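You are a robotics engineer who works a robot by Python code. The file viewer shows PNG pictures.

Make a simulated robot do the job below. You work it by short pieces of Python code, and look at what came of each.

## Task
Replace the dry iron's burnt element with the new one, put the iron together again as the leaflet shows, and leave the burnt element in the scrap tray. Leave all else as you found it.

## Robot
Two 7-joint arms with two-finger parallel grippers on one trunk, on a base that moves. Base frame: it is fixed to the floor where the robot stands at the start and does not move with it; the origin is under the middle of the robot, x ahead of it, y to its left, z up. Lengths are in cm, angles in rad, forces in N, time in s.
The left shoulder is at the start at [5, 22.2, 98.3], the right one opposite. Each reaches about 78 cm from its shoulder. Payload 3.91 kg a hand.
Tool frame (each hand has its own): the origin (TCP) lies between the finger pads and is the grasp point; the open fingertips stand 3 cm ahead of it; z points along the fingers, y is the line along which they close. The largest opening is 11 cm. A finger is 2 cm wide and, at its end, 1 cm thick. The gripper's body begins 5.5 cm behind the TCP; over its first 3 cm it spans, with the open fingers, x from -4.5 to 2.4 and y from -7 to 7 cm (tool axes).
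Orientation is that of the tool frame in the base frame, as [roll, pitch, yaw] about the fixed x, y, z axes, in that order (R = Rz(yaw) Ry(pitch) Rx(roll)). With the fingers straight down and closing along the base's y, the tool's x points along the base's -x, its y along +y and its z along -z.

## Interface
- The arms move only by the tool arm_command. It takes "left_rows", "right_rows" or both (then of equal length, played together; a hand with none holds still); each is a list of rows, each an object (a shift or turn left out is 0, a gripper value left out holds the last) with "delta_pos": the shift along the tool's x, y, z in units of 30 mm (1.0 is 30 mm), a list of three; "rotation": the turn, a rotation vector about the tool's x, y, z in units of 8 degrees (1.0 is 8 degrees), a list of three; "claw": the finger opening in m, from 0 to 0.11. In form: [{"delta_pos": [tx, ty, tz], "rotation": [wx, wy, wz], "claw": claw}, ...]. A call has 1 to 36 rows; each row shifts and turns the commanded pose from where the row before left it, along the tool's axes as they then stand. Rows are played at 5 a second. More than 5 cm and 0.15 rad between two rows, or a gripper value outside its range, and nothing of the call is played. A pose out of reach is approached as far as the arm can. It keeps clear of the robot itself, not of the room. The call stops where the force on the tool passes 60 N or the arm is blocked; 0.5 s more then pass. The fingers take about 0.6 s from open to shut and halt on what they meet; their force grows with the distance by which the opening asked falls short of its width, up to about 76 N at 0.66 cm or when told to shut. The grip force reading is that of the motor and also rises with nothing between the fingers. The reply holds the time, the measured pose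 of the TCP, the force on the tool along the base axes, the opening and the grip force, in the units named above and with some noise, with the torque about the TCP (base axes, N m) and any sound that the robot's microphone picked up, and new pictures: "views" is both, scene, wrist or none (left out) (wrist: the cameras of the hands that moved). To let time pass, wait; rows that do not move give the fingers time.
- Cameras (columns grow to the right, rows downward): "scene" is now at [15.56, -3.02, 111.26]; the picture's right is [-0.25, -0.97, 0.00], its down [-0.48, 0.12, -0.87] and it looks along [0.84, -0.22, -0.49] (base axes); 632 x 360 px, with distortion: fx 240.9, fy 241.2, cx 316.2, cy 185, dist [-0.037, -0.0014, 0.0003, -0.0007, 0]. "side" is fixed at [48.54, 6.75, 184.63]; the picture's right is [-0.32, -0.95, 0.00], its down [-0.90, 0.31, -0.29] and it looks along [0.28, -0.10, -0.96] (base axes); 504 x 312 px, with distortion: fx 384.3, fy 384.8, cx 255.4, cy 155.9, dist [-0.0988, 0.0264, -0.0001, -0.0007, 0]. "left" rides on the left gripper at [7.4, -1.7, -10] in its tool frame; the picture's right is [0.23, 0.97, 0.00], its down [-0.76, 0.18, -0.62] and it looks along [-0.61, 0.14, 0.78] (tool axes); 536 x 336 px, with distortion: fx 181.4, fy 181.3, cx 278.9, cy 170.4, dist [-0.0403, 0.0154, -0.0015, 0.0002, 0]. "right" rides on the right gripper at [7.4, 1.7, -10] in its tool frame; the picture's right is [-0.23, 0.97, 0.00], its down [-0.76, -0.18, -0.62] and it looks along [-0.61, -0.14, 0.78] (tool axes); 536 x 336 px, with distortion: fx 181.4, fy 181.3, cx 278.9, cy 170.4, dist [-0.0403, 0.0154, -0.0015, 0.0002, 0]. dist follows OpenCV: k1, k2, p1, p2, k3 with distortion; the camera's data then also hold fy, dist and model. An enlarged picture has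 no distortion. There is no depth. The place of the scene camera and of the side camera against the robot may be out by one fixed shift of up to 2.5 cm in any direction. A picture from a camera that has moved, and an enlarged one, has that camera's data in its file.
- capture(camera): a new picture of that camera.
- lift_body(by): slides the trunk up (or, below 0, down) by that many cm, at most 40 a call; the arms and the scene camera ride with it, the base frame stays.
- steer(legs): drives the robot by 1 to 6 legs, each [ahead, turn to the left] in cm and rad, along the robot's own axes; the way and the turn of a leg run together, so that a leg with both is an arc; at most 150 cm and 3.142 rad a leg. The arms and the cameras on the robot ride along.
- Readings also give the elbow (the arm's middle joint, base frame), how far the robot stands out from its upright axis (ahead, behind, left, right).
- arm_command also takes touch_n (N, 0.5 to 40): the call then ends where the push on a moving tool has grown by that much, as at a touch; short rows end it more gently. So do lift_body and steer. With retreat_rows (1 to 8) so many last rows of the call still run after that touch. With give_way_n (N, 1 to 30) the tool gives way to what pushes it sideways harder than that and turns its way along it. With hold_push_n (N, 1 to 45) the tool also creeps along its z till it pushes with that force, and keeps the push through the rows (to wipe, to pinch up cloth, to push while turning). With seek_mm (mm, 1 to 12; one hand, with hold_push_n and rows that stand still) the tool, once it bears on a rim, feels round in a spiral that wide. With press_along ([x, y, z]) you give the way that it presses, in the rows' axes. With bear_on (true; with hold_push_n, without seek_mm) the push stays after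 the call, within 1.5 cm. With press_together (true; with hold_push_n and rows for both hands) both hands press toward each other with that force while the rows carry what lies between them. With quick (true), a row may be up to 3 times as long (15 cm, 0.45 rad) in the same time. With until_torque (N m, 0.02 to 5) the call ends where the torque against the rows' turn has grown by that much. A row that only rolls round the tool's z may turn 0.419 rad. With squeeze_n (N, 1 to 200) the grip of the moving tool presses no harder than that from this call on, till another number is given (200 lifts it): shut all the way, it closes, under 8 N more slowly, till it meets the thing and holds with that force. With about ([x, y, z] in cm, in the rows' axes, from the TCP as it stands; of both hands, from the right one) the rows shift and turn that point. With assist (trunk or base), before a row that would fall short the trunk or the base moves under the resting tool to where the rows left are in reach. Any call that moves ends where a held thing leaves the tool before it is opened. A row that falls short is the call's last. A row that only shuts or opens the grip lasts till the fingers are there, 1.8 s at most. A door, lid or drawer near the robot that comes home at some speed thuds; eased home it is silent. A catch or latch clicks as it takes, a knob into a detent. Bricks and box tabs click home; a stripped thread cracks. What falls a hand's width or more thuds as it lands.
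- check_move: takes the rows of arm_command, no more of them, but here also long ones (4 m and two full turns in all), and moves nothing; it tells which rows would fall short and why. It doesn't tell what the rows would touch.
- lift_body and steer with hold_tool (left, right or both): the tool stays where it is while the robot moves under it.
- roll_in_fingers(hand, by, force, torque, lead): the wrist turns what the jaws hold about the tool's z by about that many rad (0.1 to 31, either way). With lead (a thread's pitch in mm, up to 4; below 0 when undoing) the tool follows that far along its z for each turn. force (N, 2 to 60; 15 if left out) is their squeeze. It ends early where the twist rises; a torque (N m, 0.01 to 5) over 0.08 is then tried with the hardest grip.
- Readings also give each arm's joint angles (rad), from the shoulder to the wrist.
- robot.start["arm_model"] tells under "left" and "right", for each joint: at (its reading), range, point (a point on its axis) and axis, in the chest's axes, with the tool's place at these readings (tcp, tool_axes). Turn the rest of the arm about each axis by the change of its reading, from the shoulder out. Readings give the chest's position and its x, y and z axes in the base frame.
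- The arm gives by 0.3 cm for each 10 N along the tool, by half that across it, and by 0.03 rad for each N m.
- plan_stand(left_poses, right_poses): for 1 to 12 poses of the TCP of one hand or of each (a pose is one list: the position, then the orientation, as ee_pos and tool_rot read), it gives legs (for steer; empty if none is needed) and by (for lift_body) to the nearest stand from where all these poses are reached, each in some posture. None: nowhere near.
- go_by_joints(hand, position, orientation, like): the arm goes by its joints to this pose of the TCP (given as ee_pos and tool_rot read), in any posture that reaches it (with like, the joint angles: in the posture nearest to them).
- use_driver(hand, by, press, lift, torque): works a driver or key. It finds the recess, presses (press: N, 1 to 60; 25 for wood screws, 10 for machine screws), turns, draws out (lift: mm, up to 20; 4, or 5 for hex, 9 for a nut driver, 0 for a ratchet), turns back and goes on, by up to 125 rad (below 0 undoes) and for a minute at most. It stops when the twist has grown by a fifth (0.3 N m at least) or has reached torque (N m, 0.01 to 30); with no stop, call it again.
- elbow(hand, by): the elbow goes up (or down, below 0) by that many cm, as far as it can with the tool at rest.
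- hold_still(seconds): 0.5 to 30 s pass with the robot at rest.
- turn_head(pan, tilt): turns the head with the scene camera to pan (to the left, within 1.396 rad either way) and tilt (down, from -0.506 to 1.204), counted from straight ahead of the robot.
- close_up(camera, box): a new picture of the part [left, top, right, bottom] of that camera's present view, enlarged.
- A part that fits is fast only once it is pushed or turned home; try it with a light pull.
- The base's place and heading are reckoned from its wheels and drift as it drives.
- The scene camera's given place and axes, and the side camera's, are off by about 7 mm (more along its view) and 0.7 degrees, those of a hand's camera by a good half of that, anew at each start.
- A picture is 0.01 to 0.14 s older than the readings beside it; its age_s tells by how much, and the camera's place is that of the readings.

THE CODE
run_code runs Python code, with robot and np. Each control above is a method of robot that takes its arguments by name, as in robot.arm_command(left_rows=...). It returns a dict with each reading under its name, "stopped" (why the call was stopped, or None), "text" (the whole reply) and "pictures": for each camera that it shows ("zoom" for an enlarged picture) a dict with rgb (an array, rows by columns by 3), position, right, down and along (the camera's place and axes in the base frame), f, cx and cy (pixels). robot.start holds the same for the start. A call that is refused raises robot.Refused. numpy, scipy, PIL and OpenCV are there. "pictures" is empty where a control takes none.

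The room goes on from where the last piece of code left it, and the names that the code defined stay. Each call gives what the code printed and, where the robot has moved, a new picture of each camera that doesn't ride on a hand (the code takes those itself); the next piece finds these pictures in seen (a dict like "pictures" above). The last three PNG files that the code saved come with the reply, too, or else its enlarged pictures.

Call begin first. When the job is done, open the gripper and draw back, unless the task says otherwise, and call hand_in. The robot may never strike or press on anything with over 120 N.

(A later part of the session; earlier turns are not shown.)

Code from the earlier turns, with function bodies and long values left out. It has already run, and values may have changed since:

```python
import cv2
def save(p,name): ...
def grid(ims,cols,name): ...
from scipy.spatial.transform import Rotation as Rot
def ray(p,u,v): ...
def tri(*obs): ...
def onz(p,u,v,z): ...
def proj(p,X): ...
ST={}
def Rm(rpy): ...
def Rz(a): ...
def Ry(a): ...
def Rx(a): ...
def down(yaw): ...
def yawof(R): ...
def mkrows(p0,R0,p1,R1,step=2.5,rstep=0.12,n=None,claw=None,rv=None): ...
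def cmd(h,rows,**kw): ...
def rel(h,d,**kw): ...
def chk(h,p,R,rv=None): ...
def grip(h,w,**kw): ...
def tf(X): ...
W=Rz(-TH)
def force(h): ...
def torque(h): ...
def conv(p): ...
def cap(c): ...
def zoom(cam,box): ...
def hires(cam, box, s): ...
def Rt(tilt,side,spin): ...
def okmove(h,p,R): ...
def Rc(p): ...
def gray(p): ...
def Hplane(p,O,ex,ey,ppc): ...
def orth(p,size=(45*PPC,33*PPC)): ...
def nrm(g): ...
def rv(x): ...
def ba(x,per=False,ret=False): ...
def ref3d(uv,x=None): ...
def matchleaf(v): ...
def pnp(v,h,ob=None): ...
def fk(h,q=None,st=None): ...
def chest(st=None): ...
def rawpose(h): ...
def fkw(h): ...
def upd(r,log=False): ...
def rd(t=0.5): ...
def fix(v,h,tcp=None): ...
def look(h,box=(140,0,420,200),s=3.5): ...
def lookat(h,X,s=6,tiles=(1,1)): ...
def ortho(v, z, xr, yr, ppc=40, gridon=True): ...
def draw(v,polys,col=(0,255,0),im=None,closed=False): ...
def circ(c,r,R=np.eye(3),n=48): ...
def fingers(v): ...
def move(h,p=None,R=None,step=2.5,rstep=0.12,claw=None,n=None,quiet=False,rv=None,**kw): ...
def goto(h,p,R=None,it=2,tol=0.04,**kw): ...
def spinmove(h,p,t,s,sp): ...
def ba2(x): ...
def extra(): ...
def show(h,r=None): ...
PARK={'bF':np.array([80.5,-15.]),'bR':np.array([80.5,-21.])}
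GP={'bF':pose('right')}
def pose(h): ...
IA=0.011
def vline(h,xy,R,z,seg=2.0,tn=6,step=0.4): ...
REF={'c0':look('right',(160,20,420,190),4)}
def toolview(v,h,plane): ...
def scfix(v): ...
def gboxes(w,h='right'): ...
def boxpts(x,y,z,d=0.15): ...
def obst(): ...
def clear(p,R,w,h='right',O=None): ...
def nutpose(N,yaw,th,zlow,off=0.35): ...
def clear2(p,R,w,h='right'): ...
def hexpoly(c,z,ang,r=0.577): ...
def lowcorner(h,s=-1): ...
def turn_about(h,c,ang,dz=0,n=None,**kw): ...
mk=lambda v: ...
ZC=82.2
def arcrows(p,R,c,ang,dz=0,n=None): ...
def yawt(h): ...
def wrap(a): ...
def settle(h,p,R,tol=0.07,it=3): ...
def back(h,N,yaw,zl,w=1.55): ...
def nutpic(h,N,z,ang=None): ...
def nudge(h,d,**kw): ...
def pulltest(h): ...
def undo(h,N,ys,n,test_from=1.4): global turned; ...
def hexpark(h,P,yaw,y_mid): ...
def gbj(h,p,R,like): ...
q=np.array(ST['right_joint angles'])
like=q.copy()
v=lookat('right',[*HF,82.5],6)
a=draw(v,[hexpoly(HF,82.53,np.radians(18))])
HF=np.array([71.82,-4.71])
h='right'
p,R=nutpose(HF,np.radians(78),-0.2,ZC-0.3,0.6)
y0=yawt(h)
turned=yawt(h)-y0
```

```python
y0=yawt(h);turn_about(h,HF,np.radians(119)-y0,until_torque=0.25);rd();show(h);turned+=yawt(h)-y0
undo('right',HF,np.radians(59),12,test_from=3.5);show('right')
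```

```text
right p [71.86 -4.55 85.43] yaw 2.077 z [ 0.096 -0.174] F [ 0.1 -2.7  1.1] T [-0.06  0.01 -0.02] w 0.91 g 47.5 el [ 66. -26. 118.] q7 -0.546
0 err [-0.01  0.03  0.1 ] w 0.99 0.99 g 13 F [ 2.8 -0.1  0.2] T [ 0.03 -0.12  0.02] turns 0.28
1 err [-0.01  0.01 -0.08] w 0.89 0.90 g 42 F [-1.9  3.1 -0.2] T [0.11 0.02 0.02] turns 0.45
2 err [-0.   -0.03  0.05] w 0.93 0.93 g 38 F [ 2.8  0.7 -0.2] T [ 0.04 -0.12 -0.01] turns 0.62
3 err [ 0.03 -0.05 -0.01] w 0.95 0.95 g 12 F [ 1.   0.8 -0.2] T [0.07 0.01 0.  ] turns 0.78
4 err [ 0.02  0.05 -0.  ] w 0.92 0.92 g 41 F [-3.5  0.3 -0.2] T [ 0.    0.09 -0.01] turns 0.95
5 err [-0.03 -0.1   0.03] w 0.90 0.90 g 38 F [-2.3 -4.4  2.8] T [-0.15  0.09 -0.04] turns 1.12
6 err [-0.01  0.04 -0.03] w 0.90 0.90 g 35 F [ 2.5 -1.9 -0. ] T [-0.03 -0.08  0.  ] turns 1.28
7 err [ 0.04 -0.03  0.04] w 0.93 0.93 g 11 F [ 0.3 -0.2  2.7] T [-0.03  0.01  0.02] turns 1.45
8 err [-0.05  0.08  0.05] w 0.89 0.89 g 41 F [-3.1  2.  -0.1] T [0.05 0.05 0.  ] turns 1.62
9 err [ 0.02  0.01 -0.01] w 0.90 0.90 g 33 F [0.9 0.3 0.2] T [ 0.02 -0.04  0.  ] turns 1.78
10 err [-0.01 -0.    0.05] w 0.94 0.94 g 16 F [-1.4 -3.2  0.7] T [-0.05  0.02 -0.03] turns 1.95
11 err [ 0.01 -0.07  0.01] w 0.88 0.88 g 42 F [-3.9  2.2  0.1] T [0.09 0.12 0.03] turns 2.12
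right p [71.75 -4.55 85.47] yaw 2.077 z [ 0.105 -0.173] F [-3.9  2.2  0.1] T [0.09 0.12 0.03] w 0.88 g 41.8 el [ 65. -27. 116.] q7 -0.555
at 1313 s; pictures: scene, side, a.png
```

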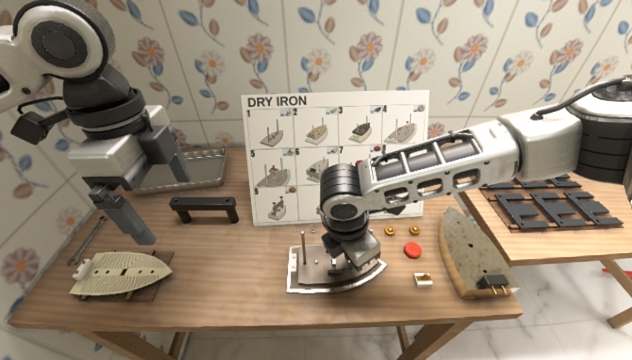

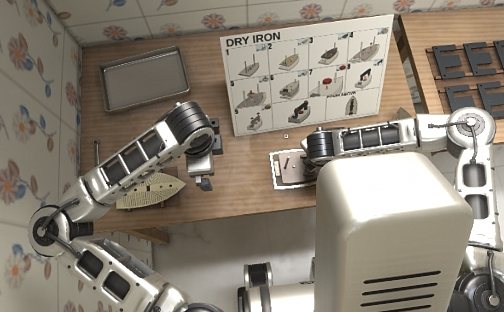

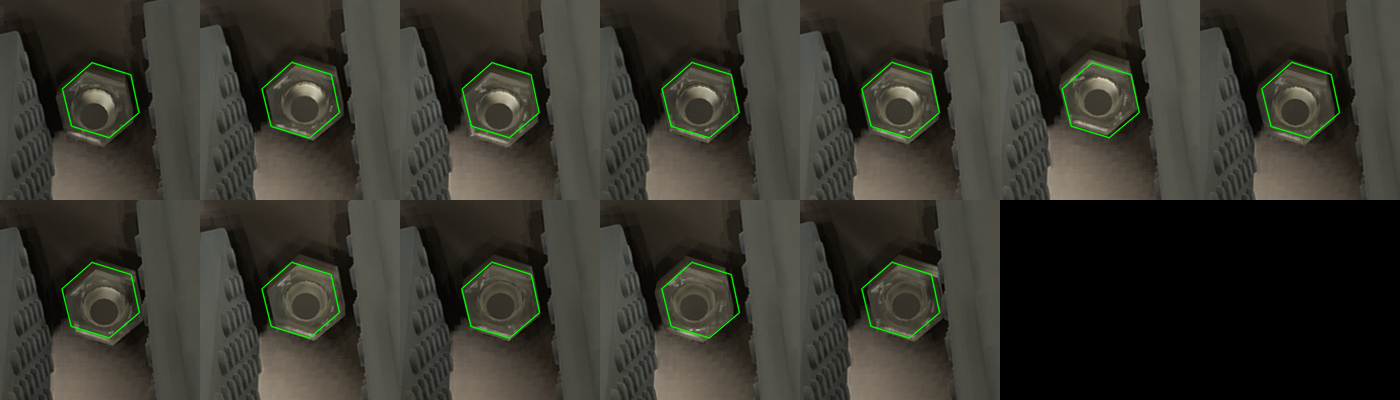

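```python
undo('right',HF,np.radians(59),15,test_from=3.5);show('right')
```

```text
0 err [ 0.05  0.   -0.05] w 0.97 0.97 g 12 F [ 0.7  0.5 -0.2] T [-0.   -0.03  0.  ] turns 2.28
1 err [-0.01 -0.06 -0.05] w 0.91 0.91 g 43 F [ 4.  -1.6 -0.5] T [-0.06 -0.07  0.02] turns 2.45
2 err [0.05 0.01 0.02] w 0.90 0.90 g 38 F [-0.1  0.3 -0.2] T [0.02 0.06 0.  ] turns 2.62
3 err [ 0.04 -0.05  0.01] w 0.97 0.97 g 11 F [-2.6  0.8  0. ] T [0.02 0.07 0.  ] turns 2.78
4 err [-0.   -0.06  0.03] w 0.90 0.90 g 40 F [ 0.4 -3.3  3.6] T [-0.1  -0.02 -0.03] turns 2.95
5 err [-0.01  0.   -0.01] w 0.92 0.92 g 37 F [ 0.6 -2.8  3.3] T [-0.04 -0.02  0.  ] turns 3.12
6 err [-0.03  0.03 -0.01] w 0.97 0.97 g 11 F [ 0.5 -0.5  2.8] T [-0.02 -0.02  0.01] turns 3.28
7 err [ 0.05  0.07 -0.07] w 0.92 0.92 g 29 F [1.1 0.2 0.1] T [-0.02 -0.01  0.  ] turns 3.45
8 err [0.01 0.02 0.05] w 0.92 0.92 g 44 F [-1.9  0.4  0.1] T [ 0.01  0.01 -0.02] turns 3.62 pull -5.6
9 err [-0.05 -0.03 -0.03] w 0.91 0.91 g 35 F [ 2.8 -1.8  0.6] T [-0.02 -0.05  0.  ] turns 3.79 pull -4.6
10 err [ 0.03  0.   -0.  ] w 0.95 0.95 g 10 F [-0.9  0.7  0.6] T [ 0.02  0.01 -0.02] turns 3.95 pull -2.8
11 err [-0.01  0.01  0.06] w 0.87 0.87 g 42 F [-0.3 -1.5  2.5] T [-0.02 -0.01  0.  ] turns 4.12 pull -0.2 OFF 0.87
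right p [71.8  -4.48 85.84] yaw 2.080 z [ 0.096 -0.179] F [ 0.3 -0.3 -0.2] T [-0.01  0.02 -0.02] w 0.87 g 41.3 el [ 65. -28. 115.] q7 -0.576
at 1436 s; pictures: scene, side, a.png
```

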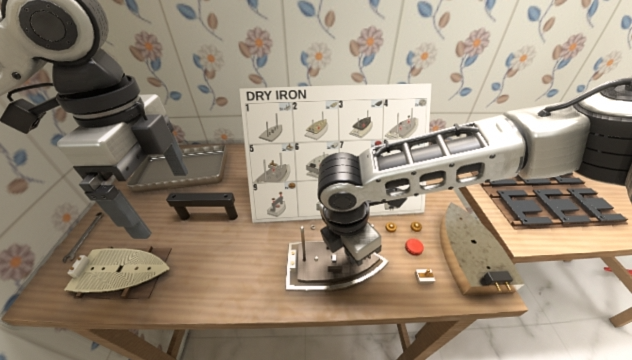

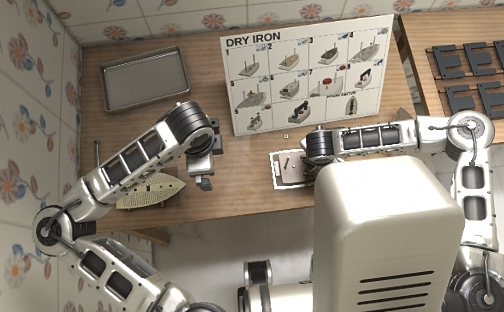

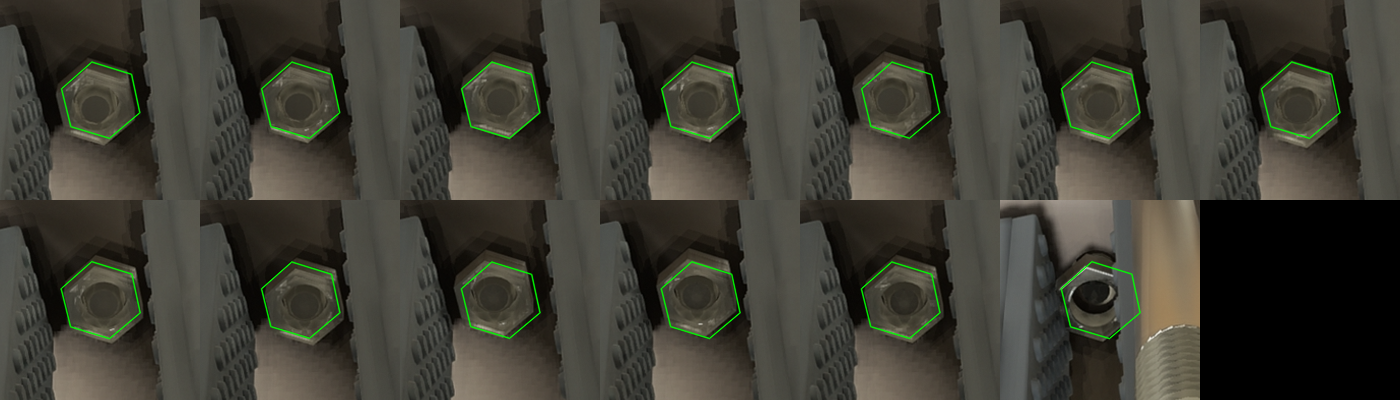

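```python
nudge('right',[0,0,1.0]);show('right')
PARK['nF']=np.array([81.,-5.])
hexpark('right',PARK['nF'],np.radians(90),np.radians(90))
goto('right',[78.5,0,99],down(0),it=0,claw=8);A=look('right',(170,0,390,90),5)
save(ortho(A,82.05,(66,78),(-12,9),55),'b.png')
```

```text
right p [71.76 -4.5  86.84] yaw 2.081 z [ 0.096 -0.18 ] F [-0.1 -0.3  0.2] T [ 0.   -0.01  0.03] w 0.87 g 41.5 el [ 65. -28. 115.] q7 -0.578
right p [71.75 -4.38 87.37] yaw 1.577 z [-0.001 -0.196] F [-0.3  0.1  0.2] T [-0.01  0.02 -0.01] w 0.87 g 41.7 el [ 65. -27. 115.] q7 -0.164
right p [71.97 -4.62 97.79] yaw 1.568 z [-0.004 -0.197] F [-0.2  0.2 -0.1] T [-0.01 -0.    0.02] w 0.87 g 41.5 el [ 65. -29. 121.] q7 -0.173
right p [80.9  -4.73 96.95] yaw 1.567 z [ 0.002 -0.198] F [-0.  -0.  -0.4] T [-0.01 -0.01 -0.01] w 0.87 g 42.1 el [ 66. -25. 120.] q7 -0.468
right p [80.9  -4.78 83.9 ] yaw 1.567 z [-0.006 -0.199] F [-0.2  0.   0.1] T [-0.02 -0.02 -0.01] w 0.87 g 41.1 el [ 66. -23. 113.] q7 -0.499
right p [80.83 -4.88 83.08] yaw 1.567 z [-0.007 -0.2  ] F [ 0.3 -0.3  0.9] T [0.01 0.04 0.02] w 0.87 g 41.9 el [ 65. -23. 112.] q7 -0.501 STOP stopped in row 12 (right hand): the force on the tool changed by as much as was asked; the commanded pose now 
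right p [80.83 -4.87 83.08] yaw 1.568 z [-0.007 -0.2  ] F [-0.2 -0.1  0.5] T [-0.01 -0.01 -0.01] w 0.87 g 40.8 el [ 65. -23. 112.] q7 -0.503
[80.81  -4.492 79.94 ]
right p [80.92 -4.86 83.11] yaw 1.567 z [-0.007 -0.201] F [ 0.1 -0.2  0.3] T [-0.02  0.03 -0.01] w 1.68 g 0.1 el [ 65. -23. 112.] q7 -0.506
right p [80.85 -4.87 85.1 ] yaw 1.566 z [-0.007 -0.2  ] F [ 0.2 -0.1 -0.4] T [ 0.01  0.   -0.03] w 1.68 g 0.1 el [ 66. -24. 113.] q7 -0.492
right p [80.86 -4.75 98.19] yaw 1.568 z [-0.007 -0.2  ] F [0.6 0.5 0.7] T [-0.03 -0.03 -0.01] w 1.68 g 0.0 el [ 66. -25. 120.] q7 -0.478
right p [78.51 -0.07 98.95] yaw -0.000 z [0.003 0.003] F [ 0.  -0.2 -0.5] T [ 0.01 -0.02  0.03] w 7.98 g 0.1 el [ 66. -26. 120.] q7 1.187
at 1461 s; pictures: scene, side, a.png, b.png
```

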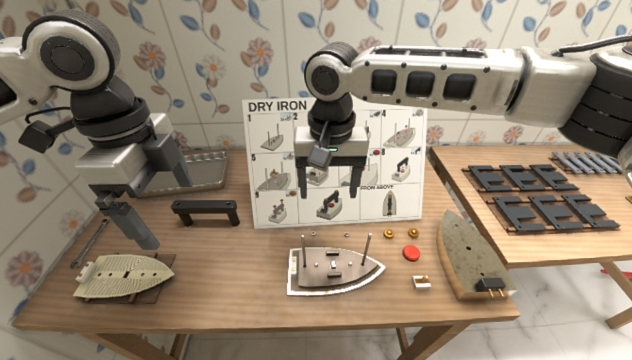

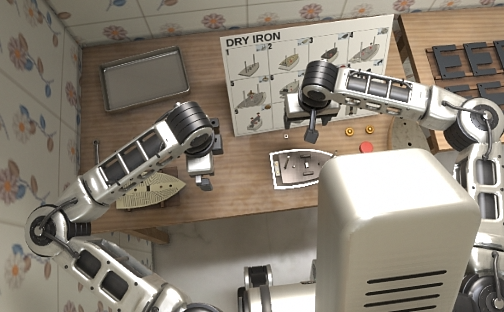

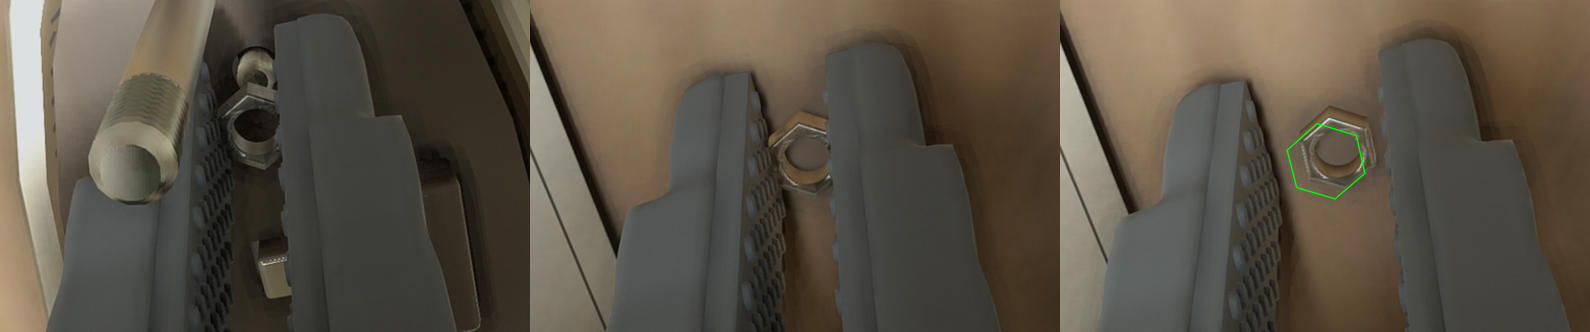

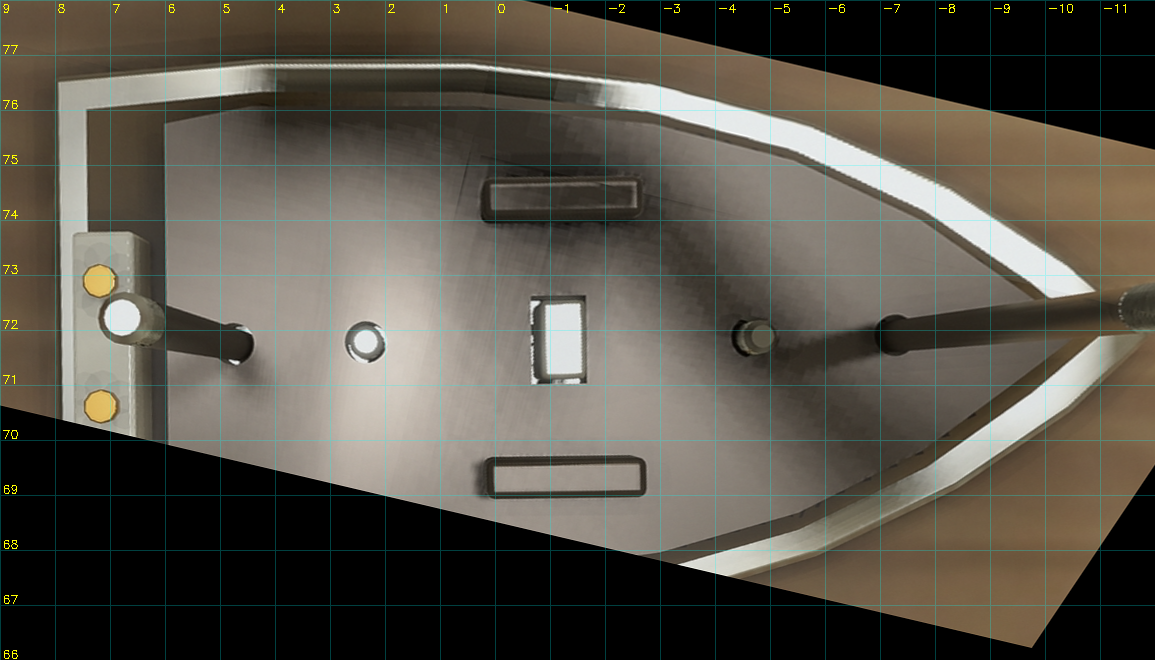

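```python
goto('right',[66,-22,106],down(0),it=0)
PC=np.array([71.82,-1.2]);Rp=down(-np.pi/2+IA)
goto('left',[*PC,100],Rp,it=1,claw=7.2)
goto('left',[*PC,88],Rp,it=1,step=1,touch_n=4)
v=look('left',(190,0,370,190),4);save(ortho(v,83.27,(67,77),(-6,7),70),'a.png')
goto('left',[*PC,85.3],Rp,step=0.4,touch_n=3)
save(zoom('scene',[270,195,400,305]),'c.png')
```

```text
right p [ 65.94 -21.9  106.11] yaw 0.000 z [0.002 0.002] F [ 0.1 -0.2  0.1] T [-0.04  0.01  0.  ] w 7.98 g 0.0 el [ 50. -46. 121.] q7 1.058
left p [71.81 -1.24 99.99] yaw -1.554 z [-0.005  0.002] F [-0.1  0.1 -0. ] T [-0.01 -0.02 -0.01] w 7.19 g 0.1 el [ 67.  27. 115.] q7 -0.094
left p [71.7  -1.09 87.99] yaw -1.562 z [-0.001 -0.004] F [-0.  -0.1  0.1] T [-0.03  0.01  0.01] w 7.19 g 0.1 el [ 66.  27. 110.] q7 -0.136
left p [71.83 -1.07 85.31] yaw -1.560 z [ 0.008 -0.003] F [-0.  -0.   0.1] T [ 0.01  0.01 -0.01] w 7.19 g 0.1 el [ 65.  27. 108.] q7 -0.148
at 1480 s; pictures: scene, side, a.png, c.png
```

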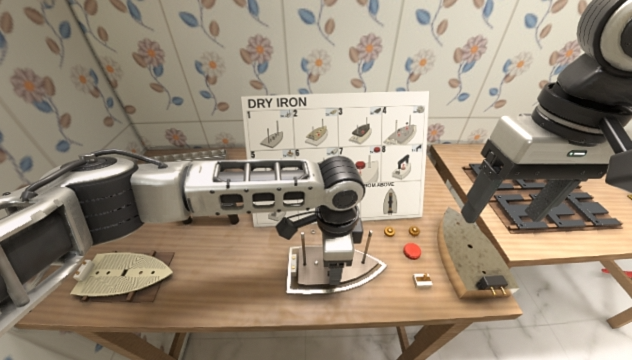

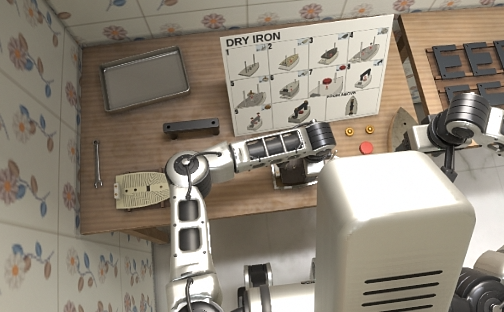

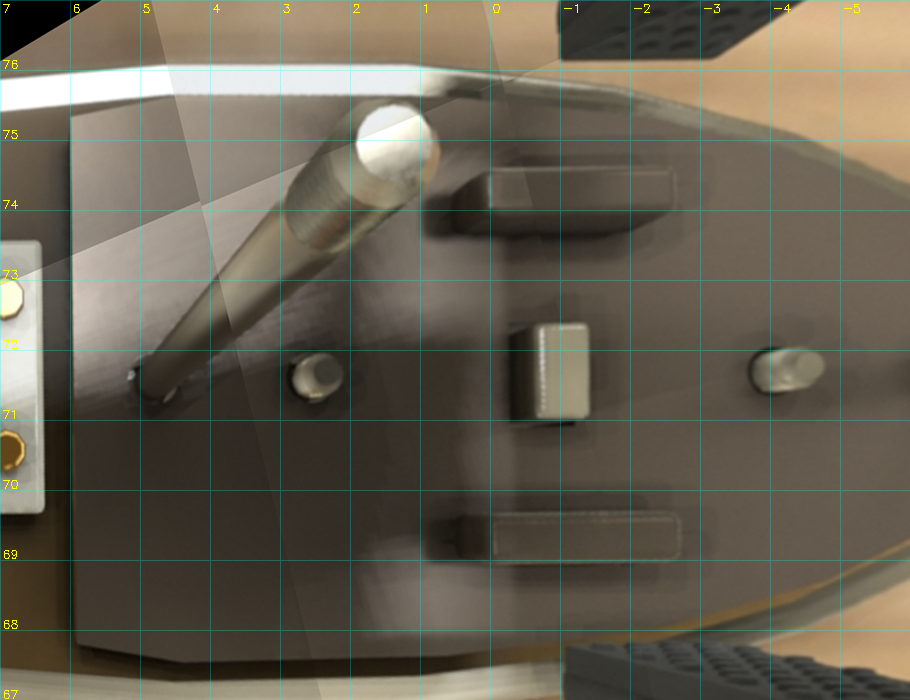

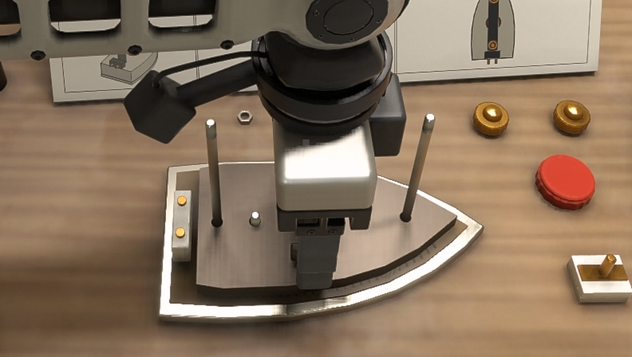

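```python
settle('left',np.array([71.79,-1.2,85.25]),Rp,tol=0.06)
grip('left',0,squeeze_n=70);rd();show('left')
GP['p0']=pose('left');REF['p0']=look('left',(200,20,380,190),5)
p0,R0=GP['p0']
for i in range(4):
    r=nudge('left',[0,0,0.25],touch_n=14);show('left')
    if r['stopped']: break
save(zoom('scene',[270,195,400,305]),'c.png');save(look('left',(200,20,380,190),5),'a.png')
```

```text
left p [71.78 -1.18 85.25] yaw -1.559 z [-0.001 -0.002] F [-0.3  0.2 -0.1] T [-0.   -0.03  0.  ] w 5.55 g 76.0 el [ 65.  27. 108.] q7 -0.154
left p [71.78 -1.18 85.25] yaw -1.559 z [-0.001 -0.002] F [-0.1 -0.3 -0.4] T [-0.06 -0.01 -0.01] w 5.55 g 75.6 el [ 65.  27. 108.] q7 -0.154
left p [71.77 -1.12 85.28] yaw -1.561 z [-0.001 -0.003] F [ 0.3 -1.8 -5.7] T [-0.07 -0.01 -0.04] w 5.55 g 75.8 el [ 65.  27. 108.] q7 -0.154
left p [71.83 -1.15 85.44] yaw -1.561 z [-0.001 -0.004] F [-0.3 -0.4 -9. ] T [-0.03  0.   -0.01] w 5.55 g 76.1 el [ 65.  27. 108.] q7 -0.154
left p [71.89 -1.16 85.65] yaw -1.559 z [-0.002 -0.004] F [ 0.  -0.  -8.3] T [-0.07 -0.02  0.01] w 5.55 g 75.6 el [ 65.  27. 108.] q7 -0.154
left p [71.84 -1.17 85.78] yaw -1.559 z [-0.002 -0.004] F [ 0.5 -0.1 -9. ] T [-0.04  0.01 -0.02] w 5.55 g 75.7 el [ 65.  27. 108.] q7 -0.15
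at 1489 s; pictures: scene, side, c.png, a.png
```

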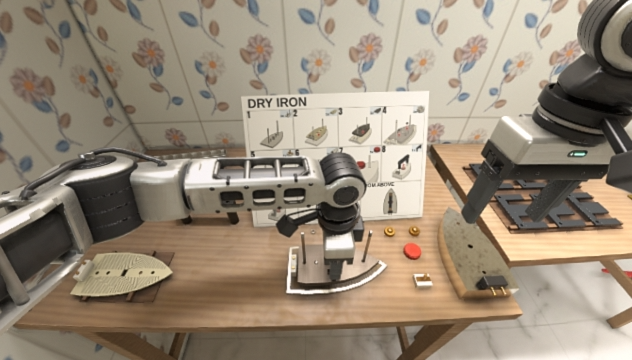

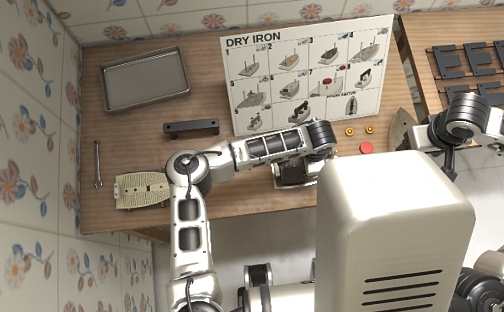

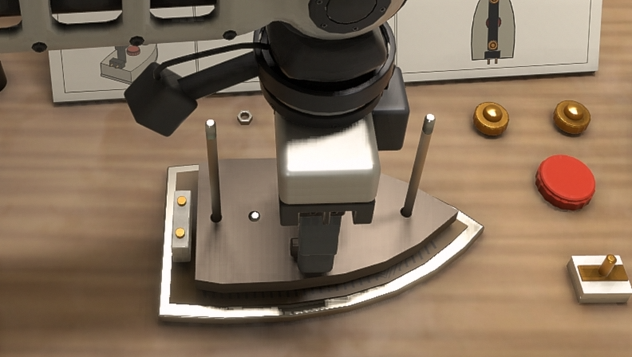

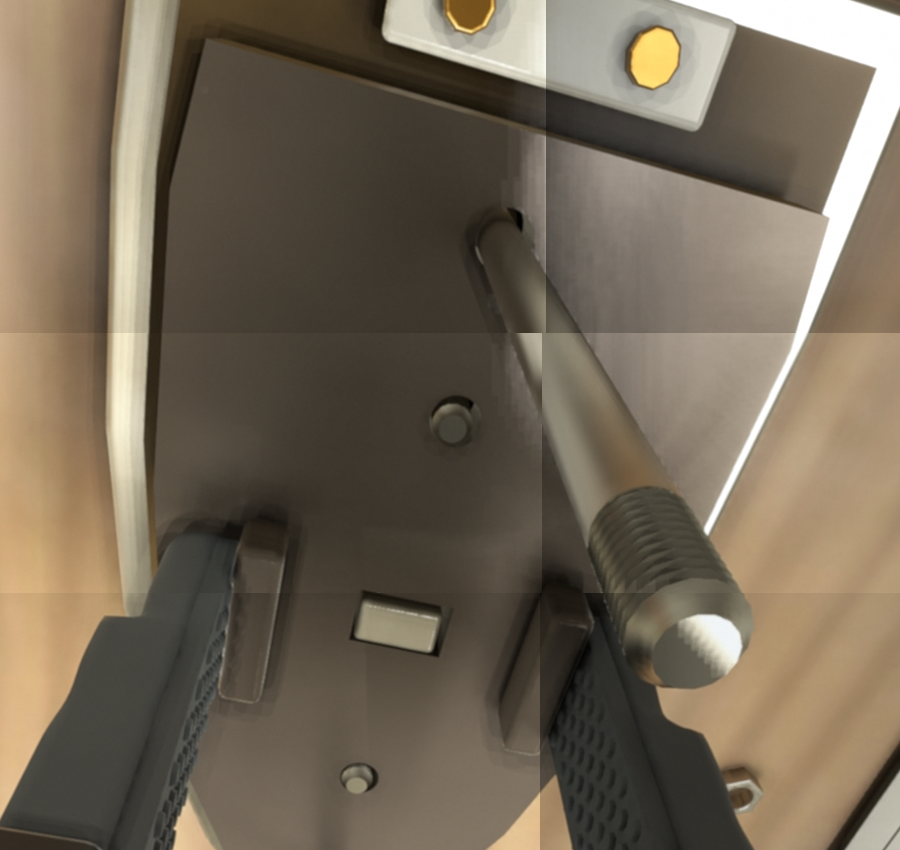

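```python
ok=vline('left',p0[:2],R0,95.3,seg=2.0,tn=4)
REF['p1']=look('left',(200,20,380,190),5)
if ok: ok=vline('left',p0[:2],R0,98.6,seg=2.0,tn=4)
save(zoom('scene',[270,165,400,305]),'c.png');save(REF['p1'],'a.png')
```

```text
left p [71.83 -1.15 88.06] yaw -1.560 z [-0.002  0.004] F [-0.1  0.1 -8.1] T [-0.03 -0.01  0.02] w 5.55 g 76.2 el [ 66.  27. 109.] q7 -0.138
left p [71.7  -1.21 90.02] yaw -1.560 z [ 0.    -0.004] F [ 0.8 -0.  -8.8] T [ 0.01 -0.05  0.02] w 5.55 g 75.6 el [ 66.  27. 110.] q7 -0.124
left p [71.76 -1.24 92.  ] yaw -1.558 z [-0.002 -0.004] F [ 0.3 -0.3 -8.8] T [-0.03 -0.01  0.  ] w 5.55 g 75.6 el [ 66.  27. 111.] q7 -0.117
left p [71.83 -1.15 94.02] yaw -1.558 z [-0.    -0.004] F [ 0.1  0.1 -8.8] T [0. 0. 0.] w 5.55 g 76.3 el [ 66.  27. 112.] q7 -0.11
left p [71.74 -1.29 95.32] yaw -1.559 z [-0.003  0.002] F [ 0.4  0.1 -8.8] T [-0.02  0.02 -0.01] w 5.55 g 75.7 el [ 66.  27. 113.] q7 -0.105
left p [71.85 -1.04 97.38] yaw -1.559 z [-0.002  0.004] F [-0.4 -0.  -8.4] T [-0.05 -0.01 -0.03] w 5.55 g 75.7 el [ 67.  27. 114.] q7 -0.101
left p [71.71 -1.19 98.6 ] yaw -1.551 z [-0.004 -0.005] F [-0.   0.4 -8.6] T [-0.03 -0.04  0.01] w 5.55 g 76.0 el [ 67.  27. 115.] q7 -0.087
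at 1503 s; pictures: scene, side, c.png, a.png
```

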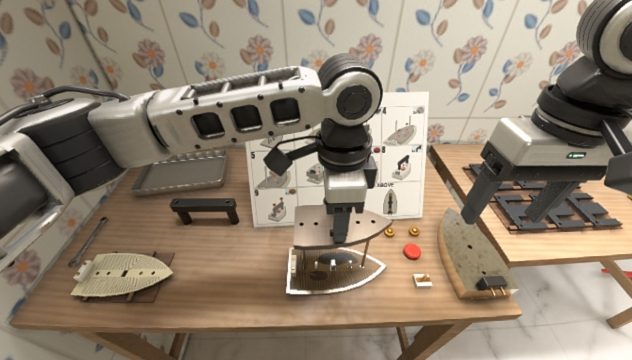

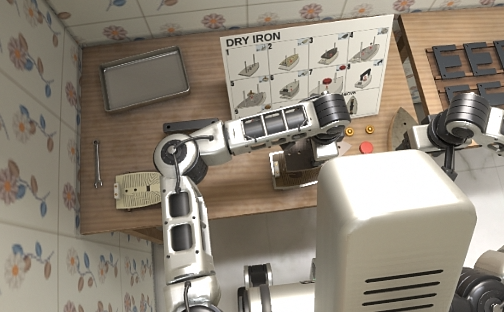

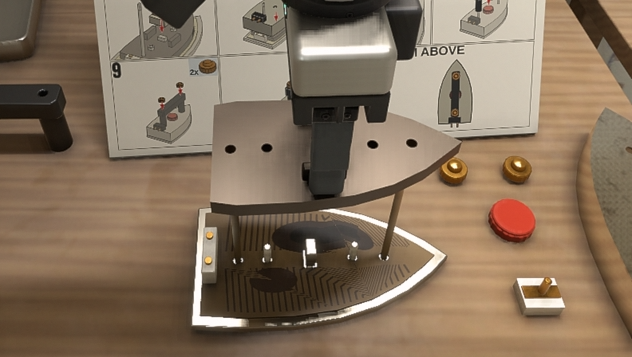

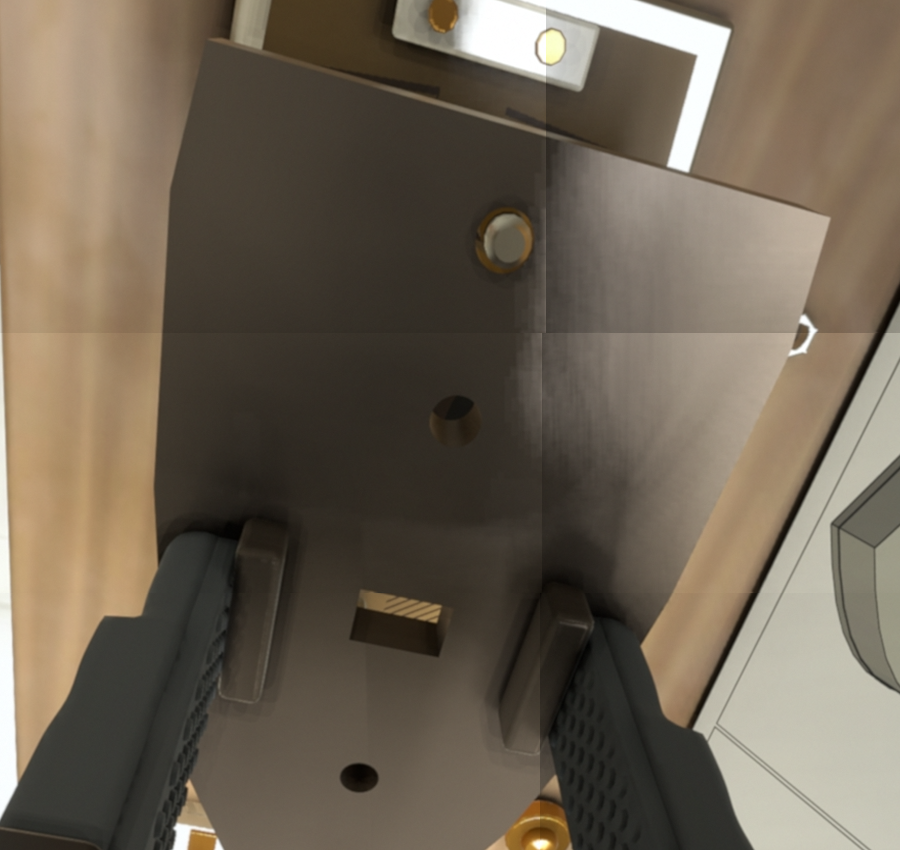

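```python
PARK['p']=np.array([68.5,22.])
goto('left',[*PARK['p'],98.6],R0,it=0,step=1.5)
goto('left',[*PARK['p'],85.6],R0,it=1,step=1.2)
rel('left',[0,0,-2.2],step=0.15,touch_n=9);rd();show('left')
GP['p2']=pose('left')
grip('left',7.2);rd();show('left')
rel('left',[0,0,3],step=0.6);rel('left',[0,0,12]);rd()
# look at the old element and the wall
goto('right',[78.5,0,99],down(0),it=0,claw=8);A=look('right',(170,0,400,100),5);OLD=[A]
save(ortho(A,80.93,(66,78),(-12,9),55),'b.png')
goto('right',[66,3,94],Rt(0.5,0,0),it=0);C=lookat('right',[71.8,2,82],5,(2,2));OLD.append(C);save(C,'c.png')
goto('right',[66,-22,106],down(0),it=0)
```

```text
left p [68.46 21.97 98.37] yaw -1.559 z [-0.005 -0.008] F [ 0.  -0.1 -8.6] T [-0.04 -0.01 -0.01] w 5.55 g 75.8 el [ 56.  48. 114.] q7 -0.368
left p [68.41 21.95 85.57] yaw -1.560 z [ 0.005 -0.002] F [-0.7 -0.4 -8.5] T [-0.06  0.02  0.01] w 5.55 g 75.8 el [ 56.  47. 110.] q7 -0.396
left p [68.56 21.94 84.21] yaw -1.562 z [ 0.001 -0.004] F [-0.6 -0.2 -7.8] T [ 0.03 -0.05  0.  ] w 5.55 g 75.3 el [ 55.  47. 109.] q7 -0.41 STOP stopped in row 12 (left hand): the force on the tool changed by as much as was asked; the commanded pose now l
left p [68.58 21.94 84.22] yaw -1.561 z [ 0.001 -0.003] F [-0.2  0.3 -8.5] T [-0.01  0.01 -0.02] w 5.55 g 75.2 el [ 56.  47. 109.] q7 -0.41
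left p [68.6  22.02 84.22] yaw -1.563 z [ 0.001 -0.001] F [ 0.2  0.2 -1.6] T [ 0.03 -0.01  0.  ] w 7.23 g 0.1 el [ 56.  47. 109.] q7 -0.414
left p [68.59 22.02 84.22] yaw -1.563 z [ 0.001 -0.001] F [ 0.2 -0.1  0. ] T [-0.01  0.02  0.06] w 7.23 g 0.0 el [ 56.  47. 109.] q7 -0.414
left p [68.53 21.95 87.2 ] yaw -1.562 z [ 0.    -0.001] F [-0.1 -0.1 -0.7] T [ 0.    0.   -0.01] w 7.23 g 0.0 el [ 56.  47. 110.] q7 -0.401
left p [68.51 22.11 98.91] yaw -1.561 z [ 0.001 -0.001] F [-0.8 -0.8 -0.6] T [-0.01  0.02 -0.01] w 7.23 g 0.1 el [ 56.  48. 115.] q7 -0.368
right p [78.51 -0.14 98.93] yaw 0.001 z [0.002 0.002] F [ 0.2 -0.2 -0.1] T [-0.   -0.04  0.  ] w 7.98 g 0.1 el [ 66. -26. 119.] q7 1.183
right p [66.01  3.3  94.12] yaw -0.002 z [ 0.475 -0.004] F [ 0.1 -0.4  0. ] T [0.03 0.03 0.01] w 7.98 g 0.1 el [ 66. -23. 119.] q7 2.051
right p [ 65.92 -22.18 105.88] yaw 0.004 z [0.002 0.002] F [ 0.3 -0.1  0.2] T [-0.    0.02 -0.05] w 7.98 g 0.0 el [ 50. -46. 122.] q7 1.035
at 1529 s; pictures: scene, side, b.png, c.png
```

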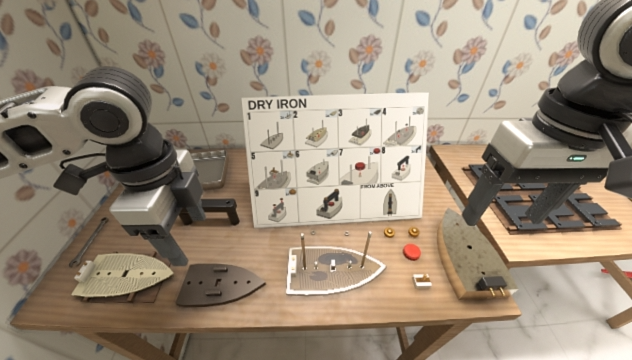

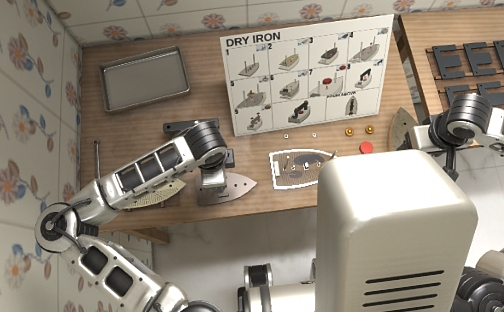

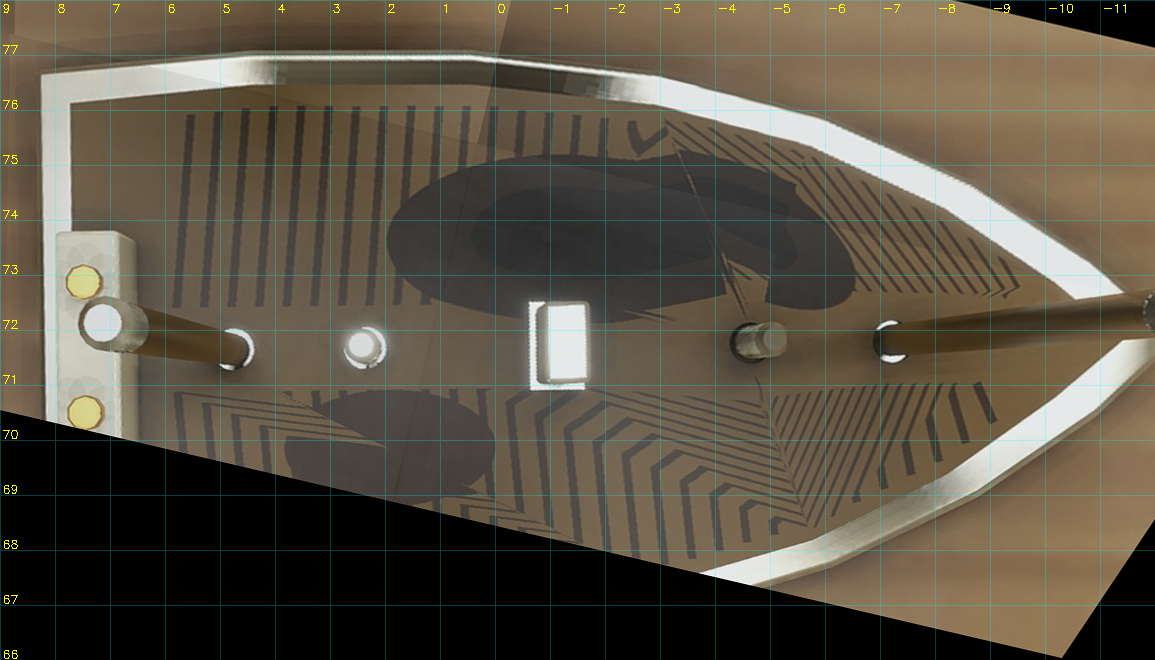

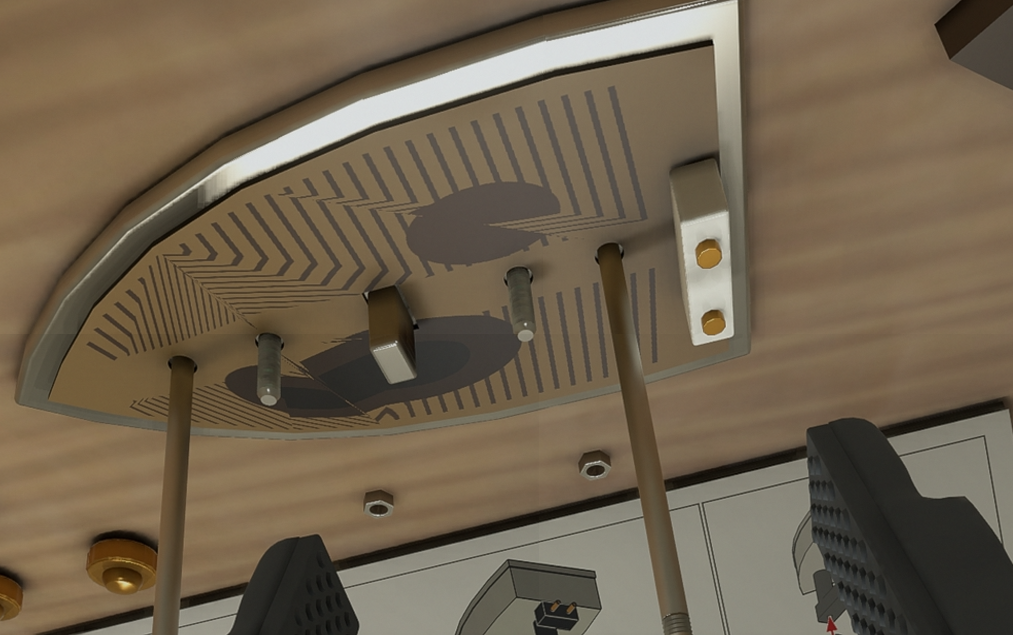

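```python
goto('left',[76,30,102],down(0),it=0)
goto('left',[78,38,100],down(0),it=0);E1=look('left',(200,0,480,150),3.5);Wf1=fix(cap('left'),'left')
goto('left',[78,38,102],down(np.pi/2),it=0);E2=look('left',(130,20,430,200),3.3)
goto('left',[86,38,102],down(np.pi/2),it=0);E3=look('left',(130,20,430,200),3.3)
save(E1,'a.png');save(E2,'b.png');save(E3,'c.png')
```

```text
left p [ 75.96  29.93 102.3 ] yaw 0.003 z [ 0.003 -0.003] F [-0.2 -0.2  0.3] T [-0.03 -0.02 -0.02] w 7.23 g 0.0 el [ 55.  49. 116.] q7 0.81
left p [77.96 38.03 99.94] yaw 0.003 z [0.002 0.004] F [-0.3 -0.2 -0.1] T [-0.01  0.01 -0.02] w 7.23 g 0.1 el [ 52.  51. 116.] q7 0.538
left p [ 78.2   38.05 102.1 ] yaw 1.567 z [-0.007 -0.004] F [ 0.2  0.1 -0.3] T [ 0.03 -0.03  0.03] w 7.23 g 0.1 el [ 53.  50. 116.] q7 2.094
left p [ 86.06  37.92 101.93] yaw 1.567 z [0.001 0.003] F [ 0.2 -0.3  0.3] T [ 0.02  0.02 -0.02] w 7.23 g 0.1 el [ 59.  46. 116.] q7 1.922
at 1540 s; pictures: scene, side, a.png, b.png, c.png
```

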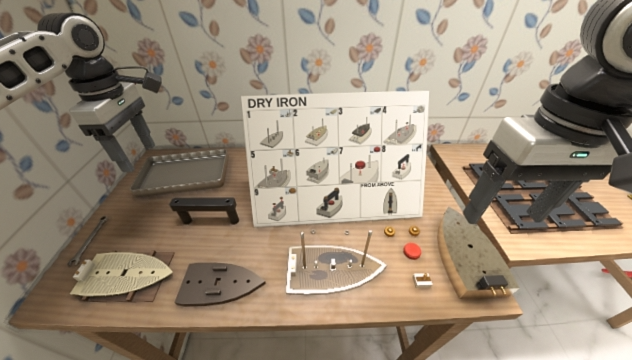

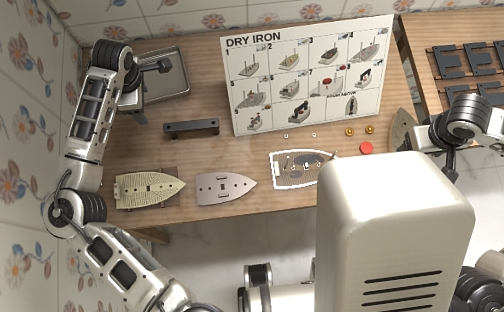

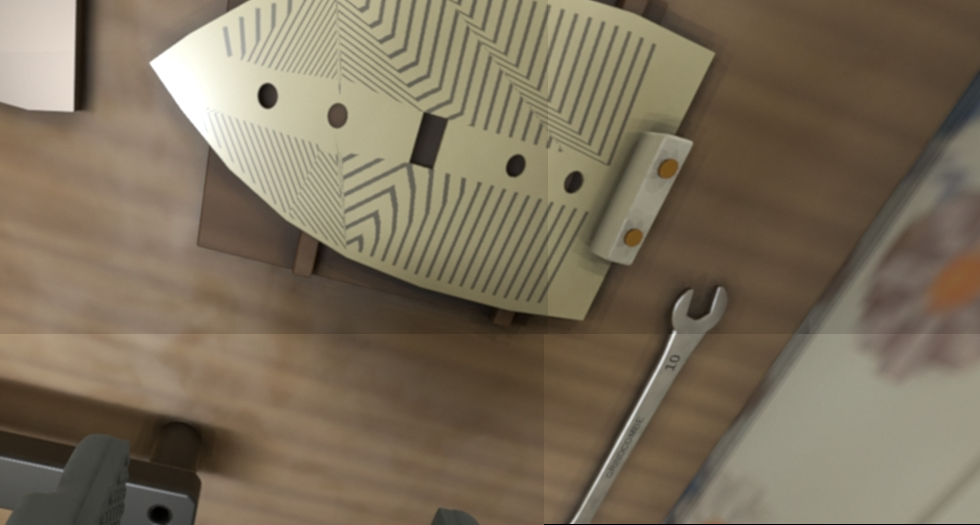

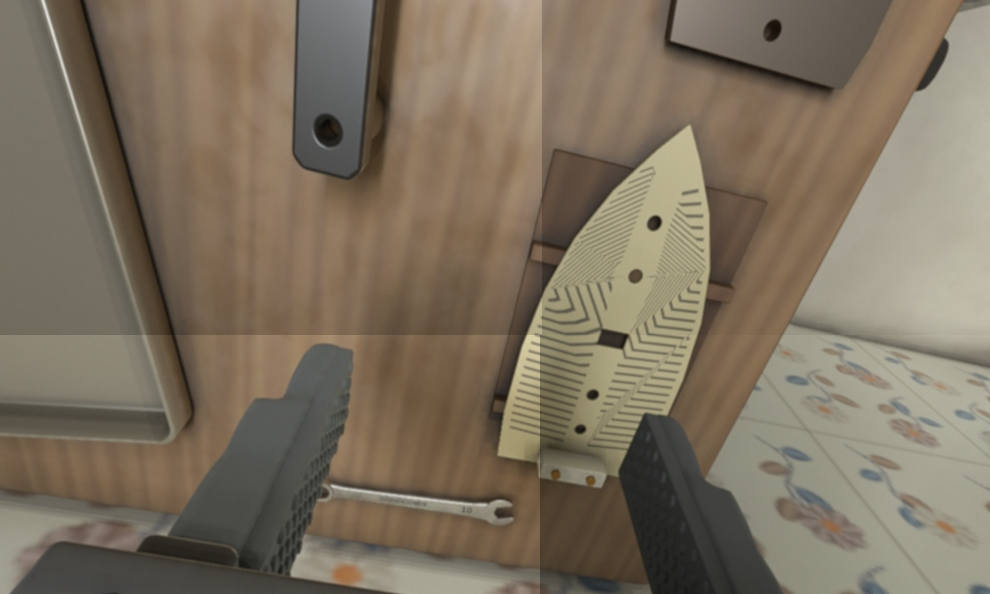

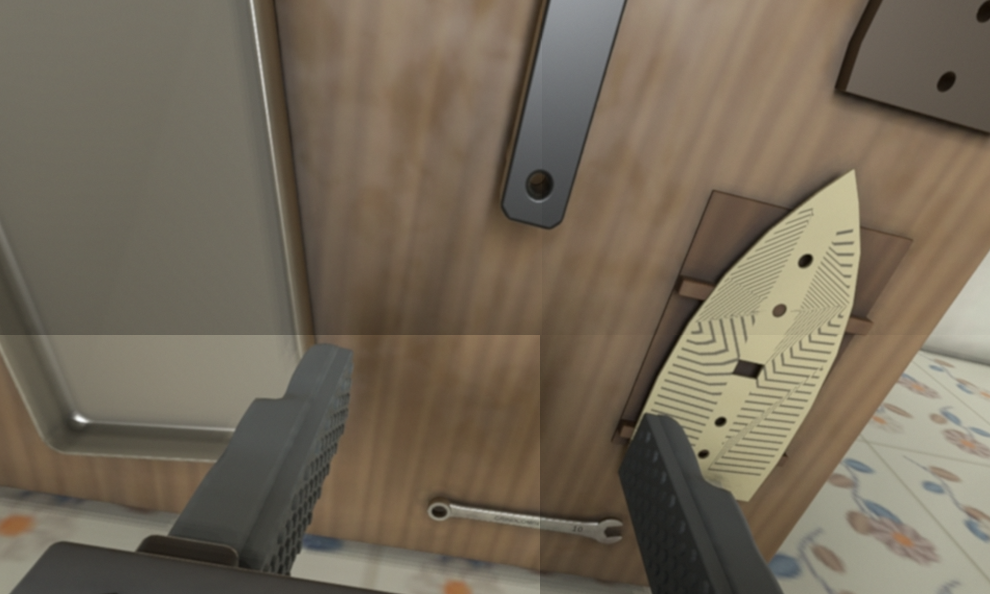

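```python
for n,o in dict(tip=((E1,150,63),(E2,691,125),(E3,853,170)),h4=((E1,267,95),(E2,654,222),(E3,805,261)),h3=((E1,338,115),(E2,636,276),(E3,779,310)),h2=((E1,515,165),(E2,593,394),(E3,720,421)),h1=((E1,573,181),(E2,580,429),(E3,703,454)),
 t1=((E1,668,168),(E2,591,481)),t2=((E1,633,237),(E2,555,475)),flower=((E1,960,285),(E2,346,574),(E3,457,588)),hh=((E1,160,514),(E2,327,130),(E3,539,184))).items(): print(n,*tri(*o))
print('table edge',onz(E1,800,327,79.93),onz(E2,200,513,79.93))
sc=scfix(hires('scene',(120,135,250,205),4.8));save(sc,'a.png')
save(ortho(sc,82.5,(90,122),(25,62),22),'b.png')
print([onz(E2,*uv,82.5) for uv in ((90,0),(180,400),(165,440),(0,432))],[onz(E3,*uv,82.5) for uv in ((265,0),(55,450),(0,350))])
```

```text
tip [70.466 31.713 81.384] [0.01, 0.03, 0.02]
h4 [70.41  35.895 81.304] [0.02, 0.04, 0.02]
h3 [70.346 38.529 81.287] [0.01, 0.03, 0.04]
h2 [70.254 45.553 81.236] [0.01, 0.03, 0.02]
h1 [70.227 47.986 81.262] [0.04, 0.05, 0.02]
t1 [69.087 50.224 83.333] [0.03, 0.03]
t2 [71.314 50.346 83.188] [0.05, 0.05]
flower [78.548 67.35  78.439] [8.86, 4.99, 3.91]
hh [85.092 34.587 87.013] [0.02, 0.06, 0.05]
table edge [72.899 61.556 79.93 ] [93.881 61.313 79.93 ]
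[array([95.177, 33.047, 82.5  ]), array([93.334, 50.49 , 82.5  ]), array([94.432, 53.482, 82.5  ]), array([103.76 ,  55.017,  82.5  ])] [array([96.567, 31.53 , 82.5  ]), array([108.996,  55.779,  82.5  ]), array([110.461,  49.514,  82.5  ])]
at 1540 s; pictures: a.png, b.png
```

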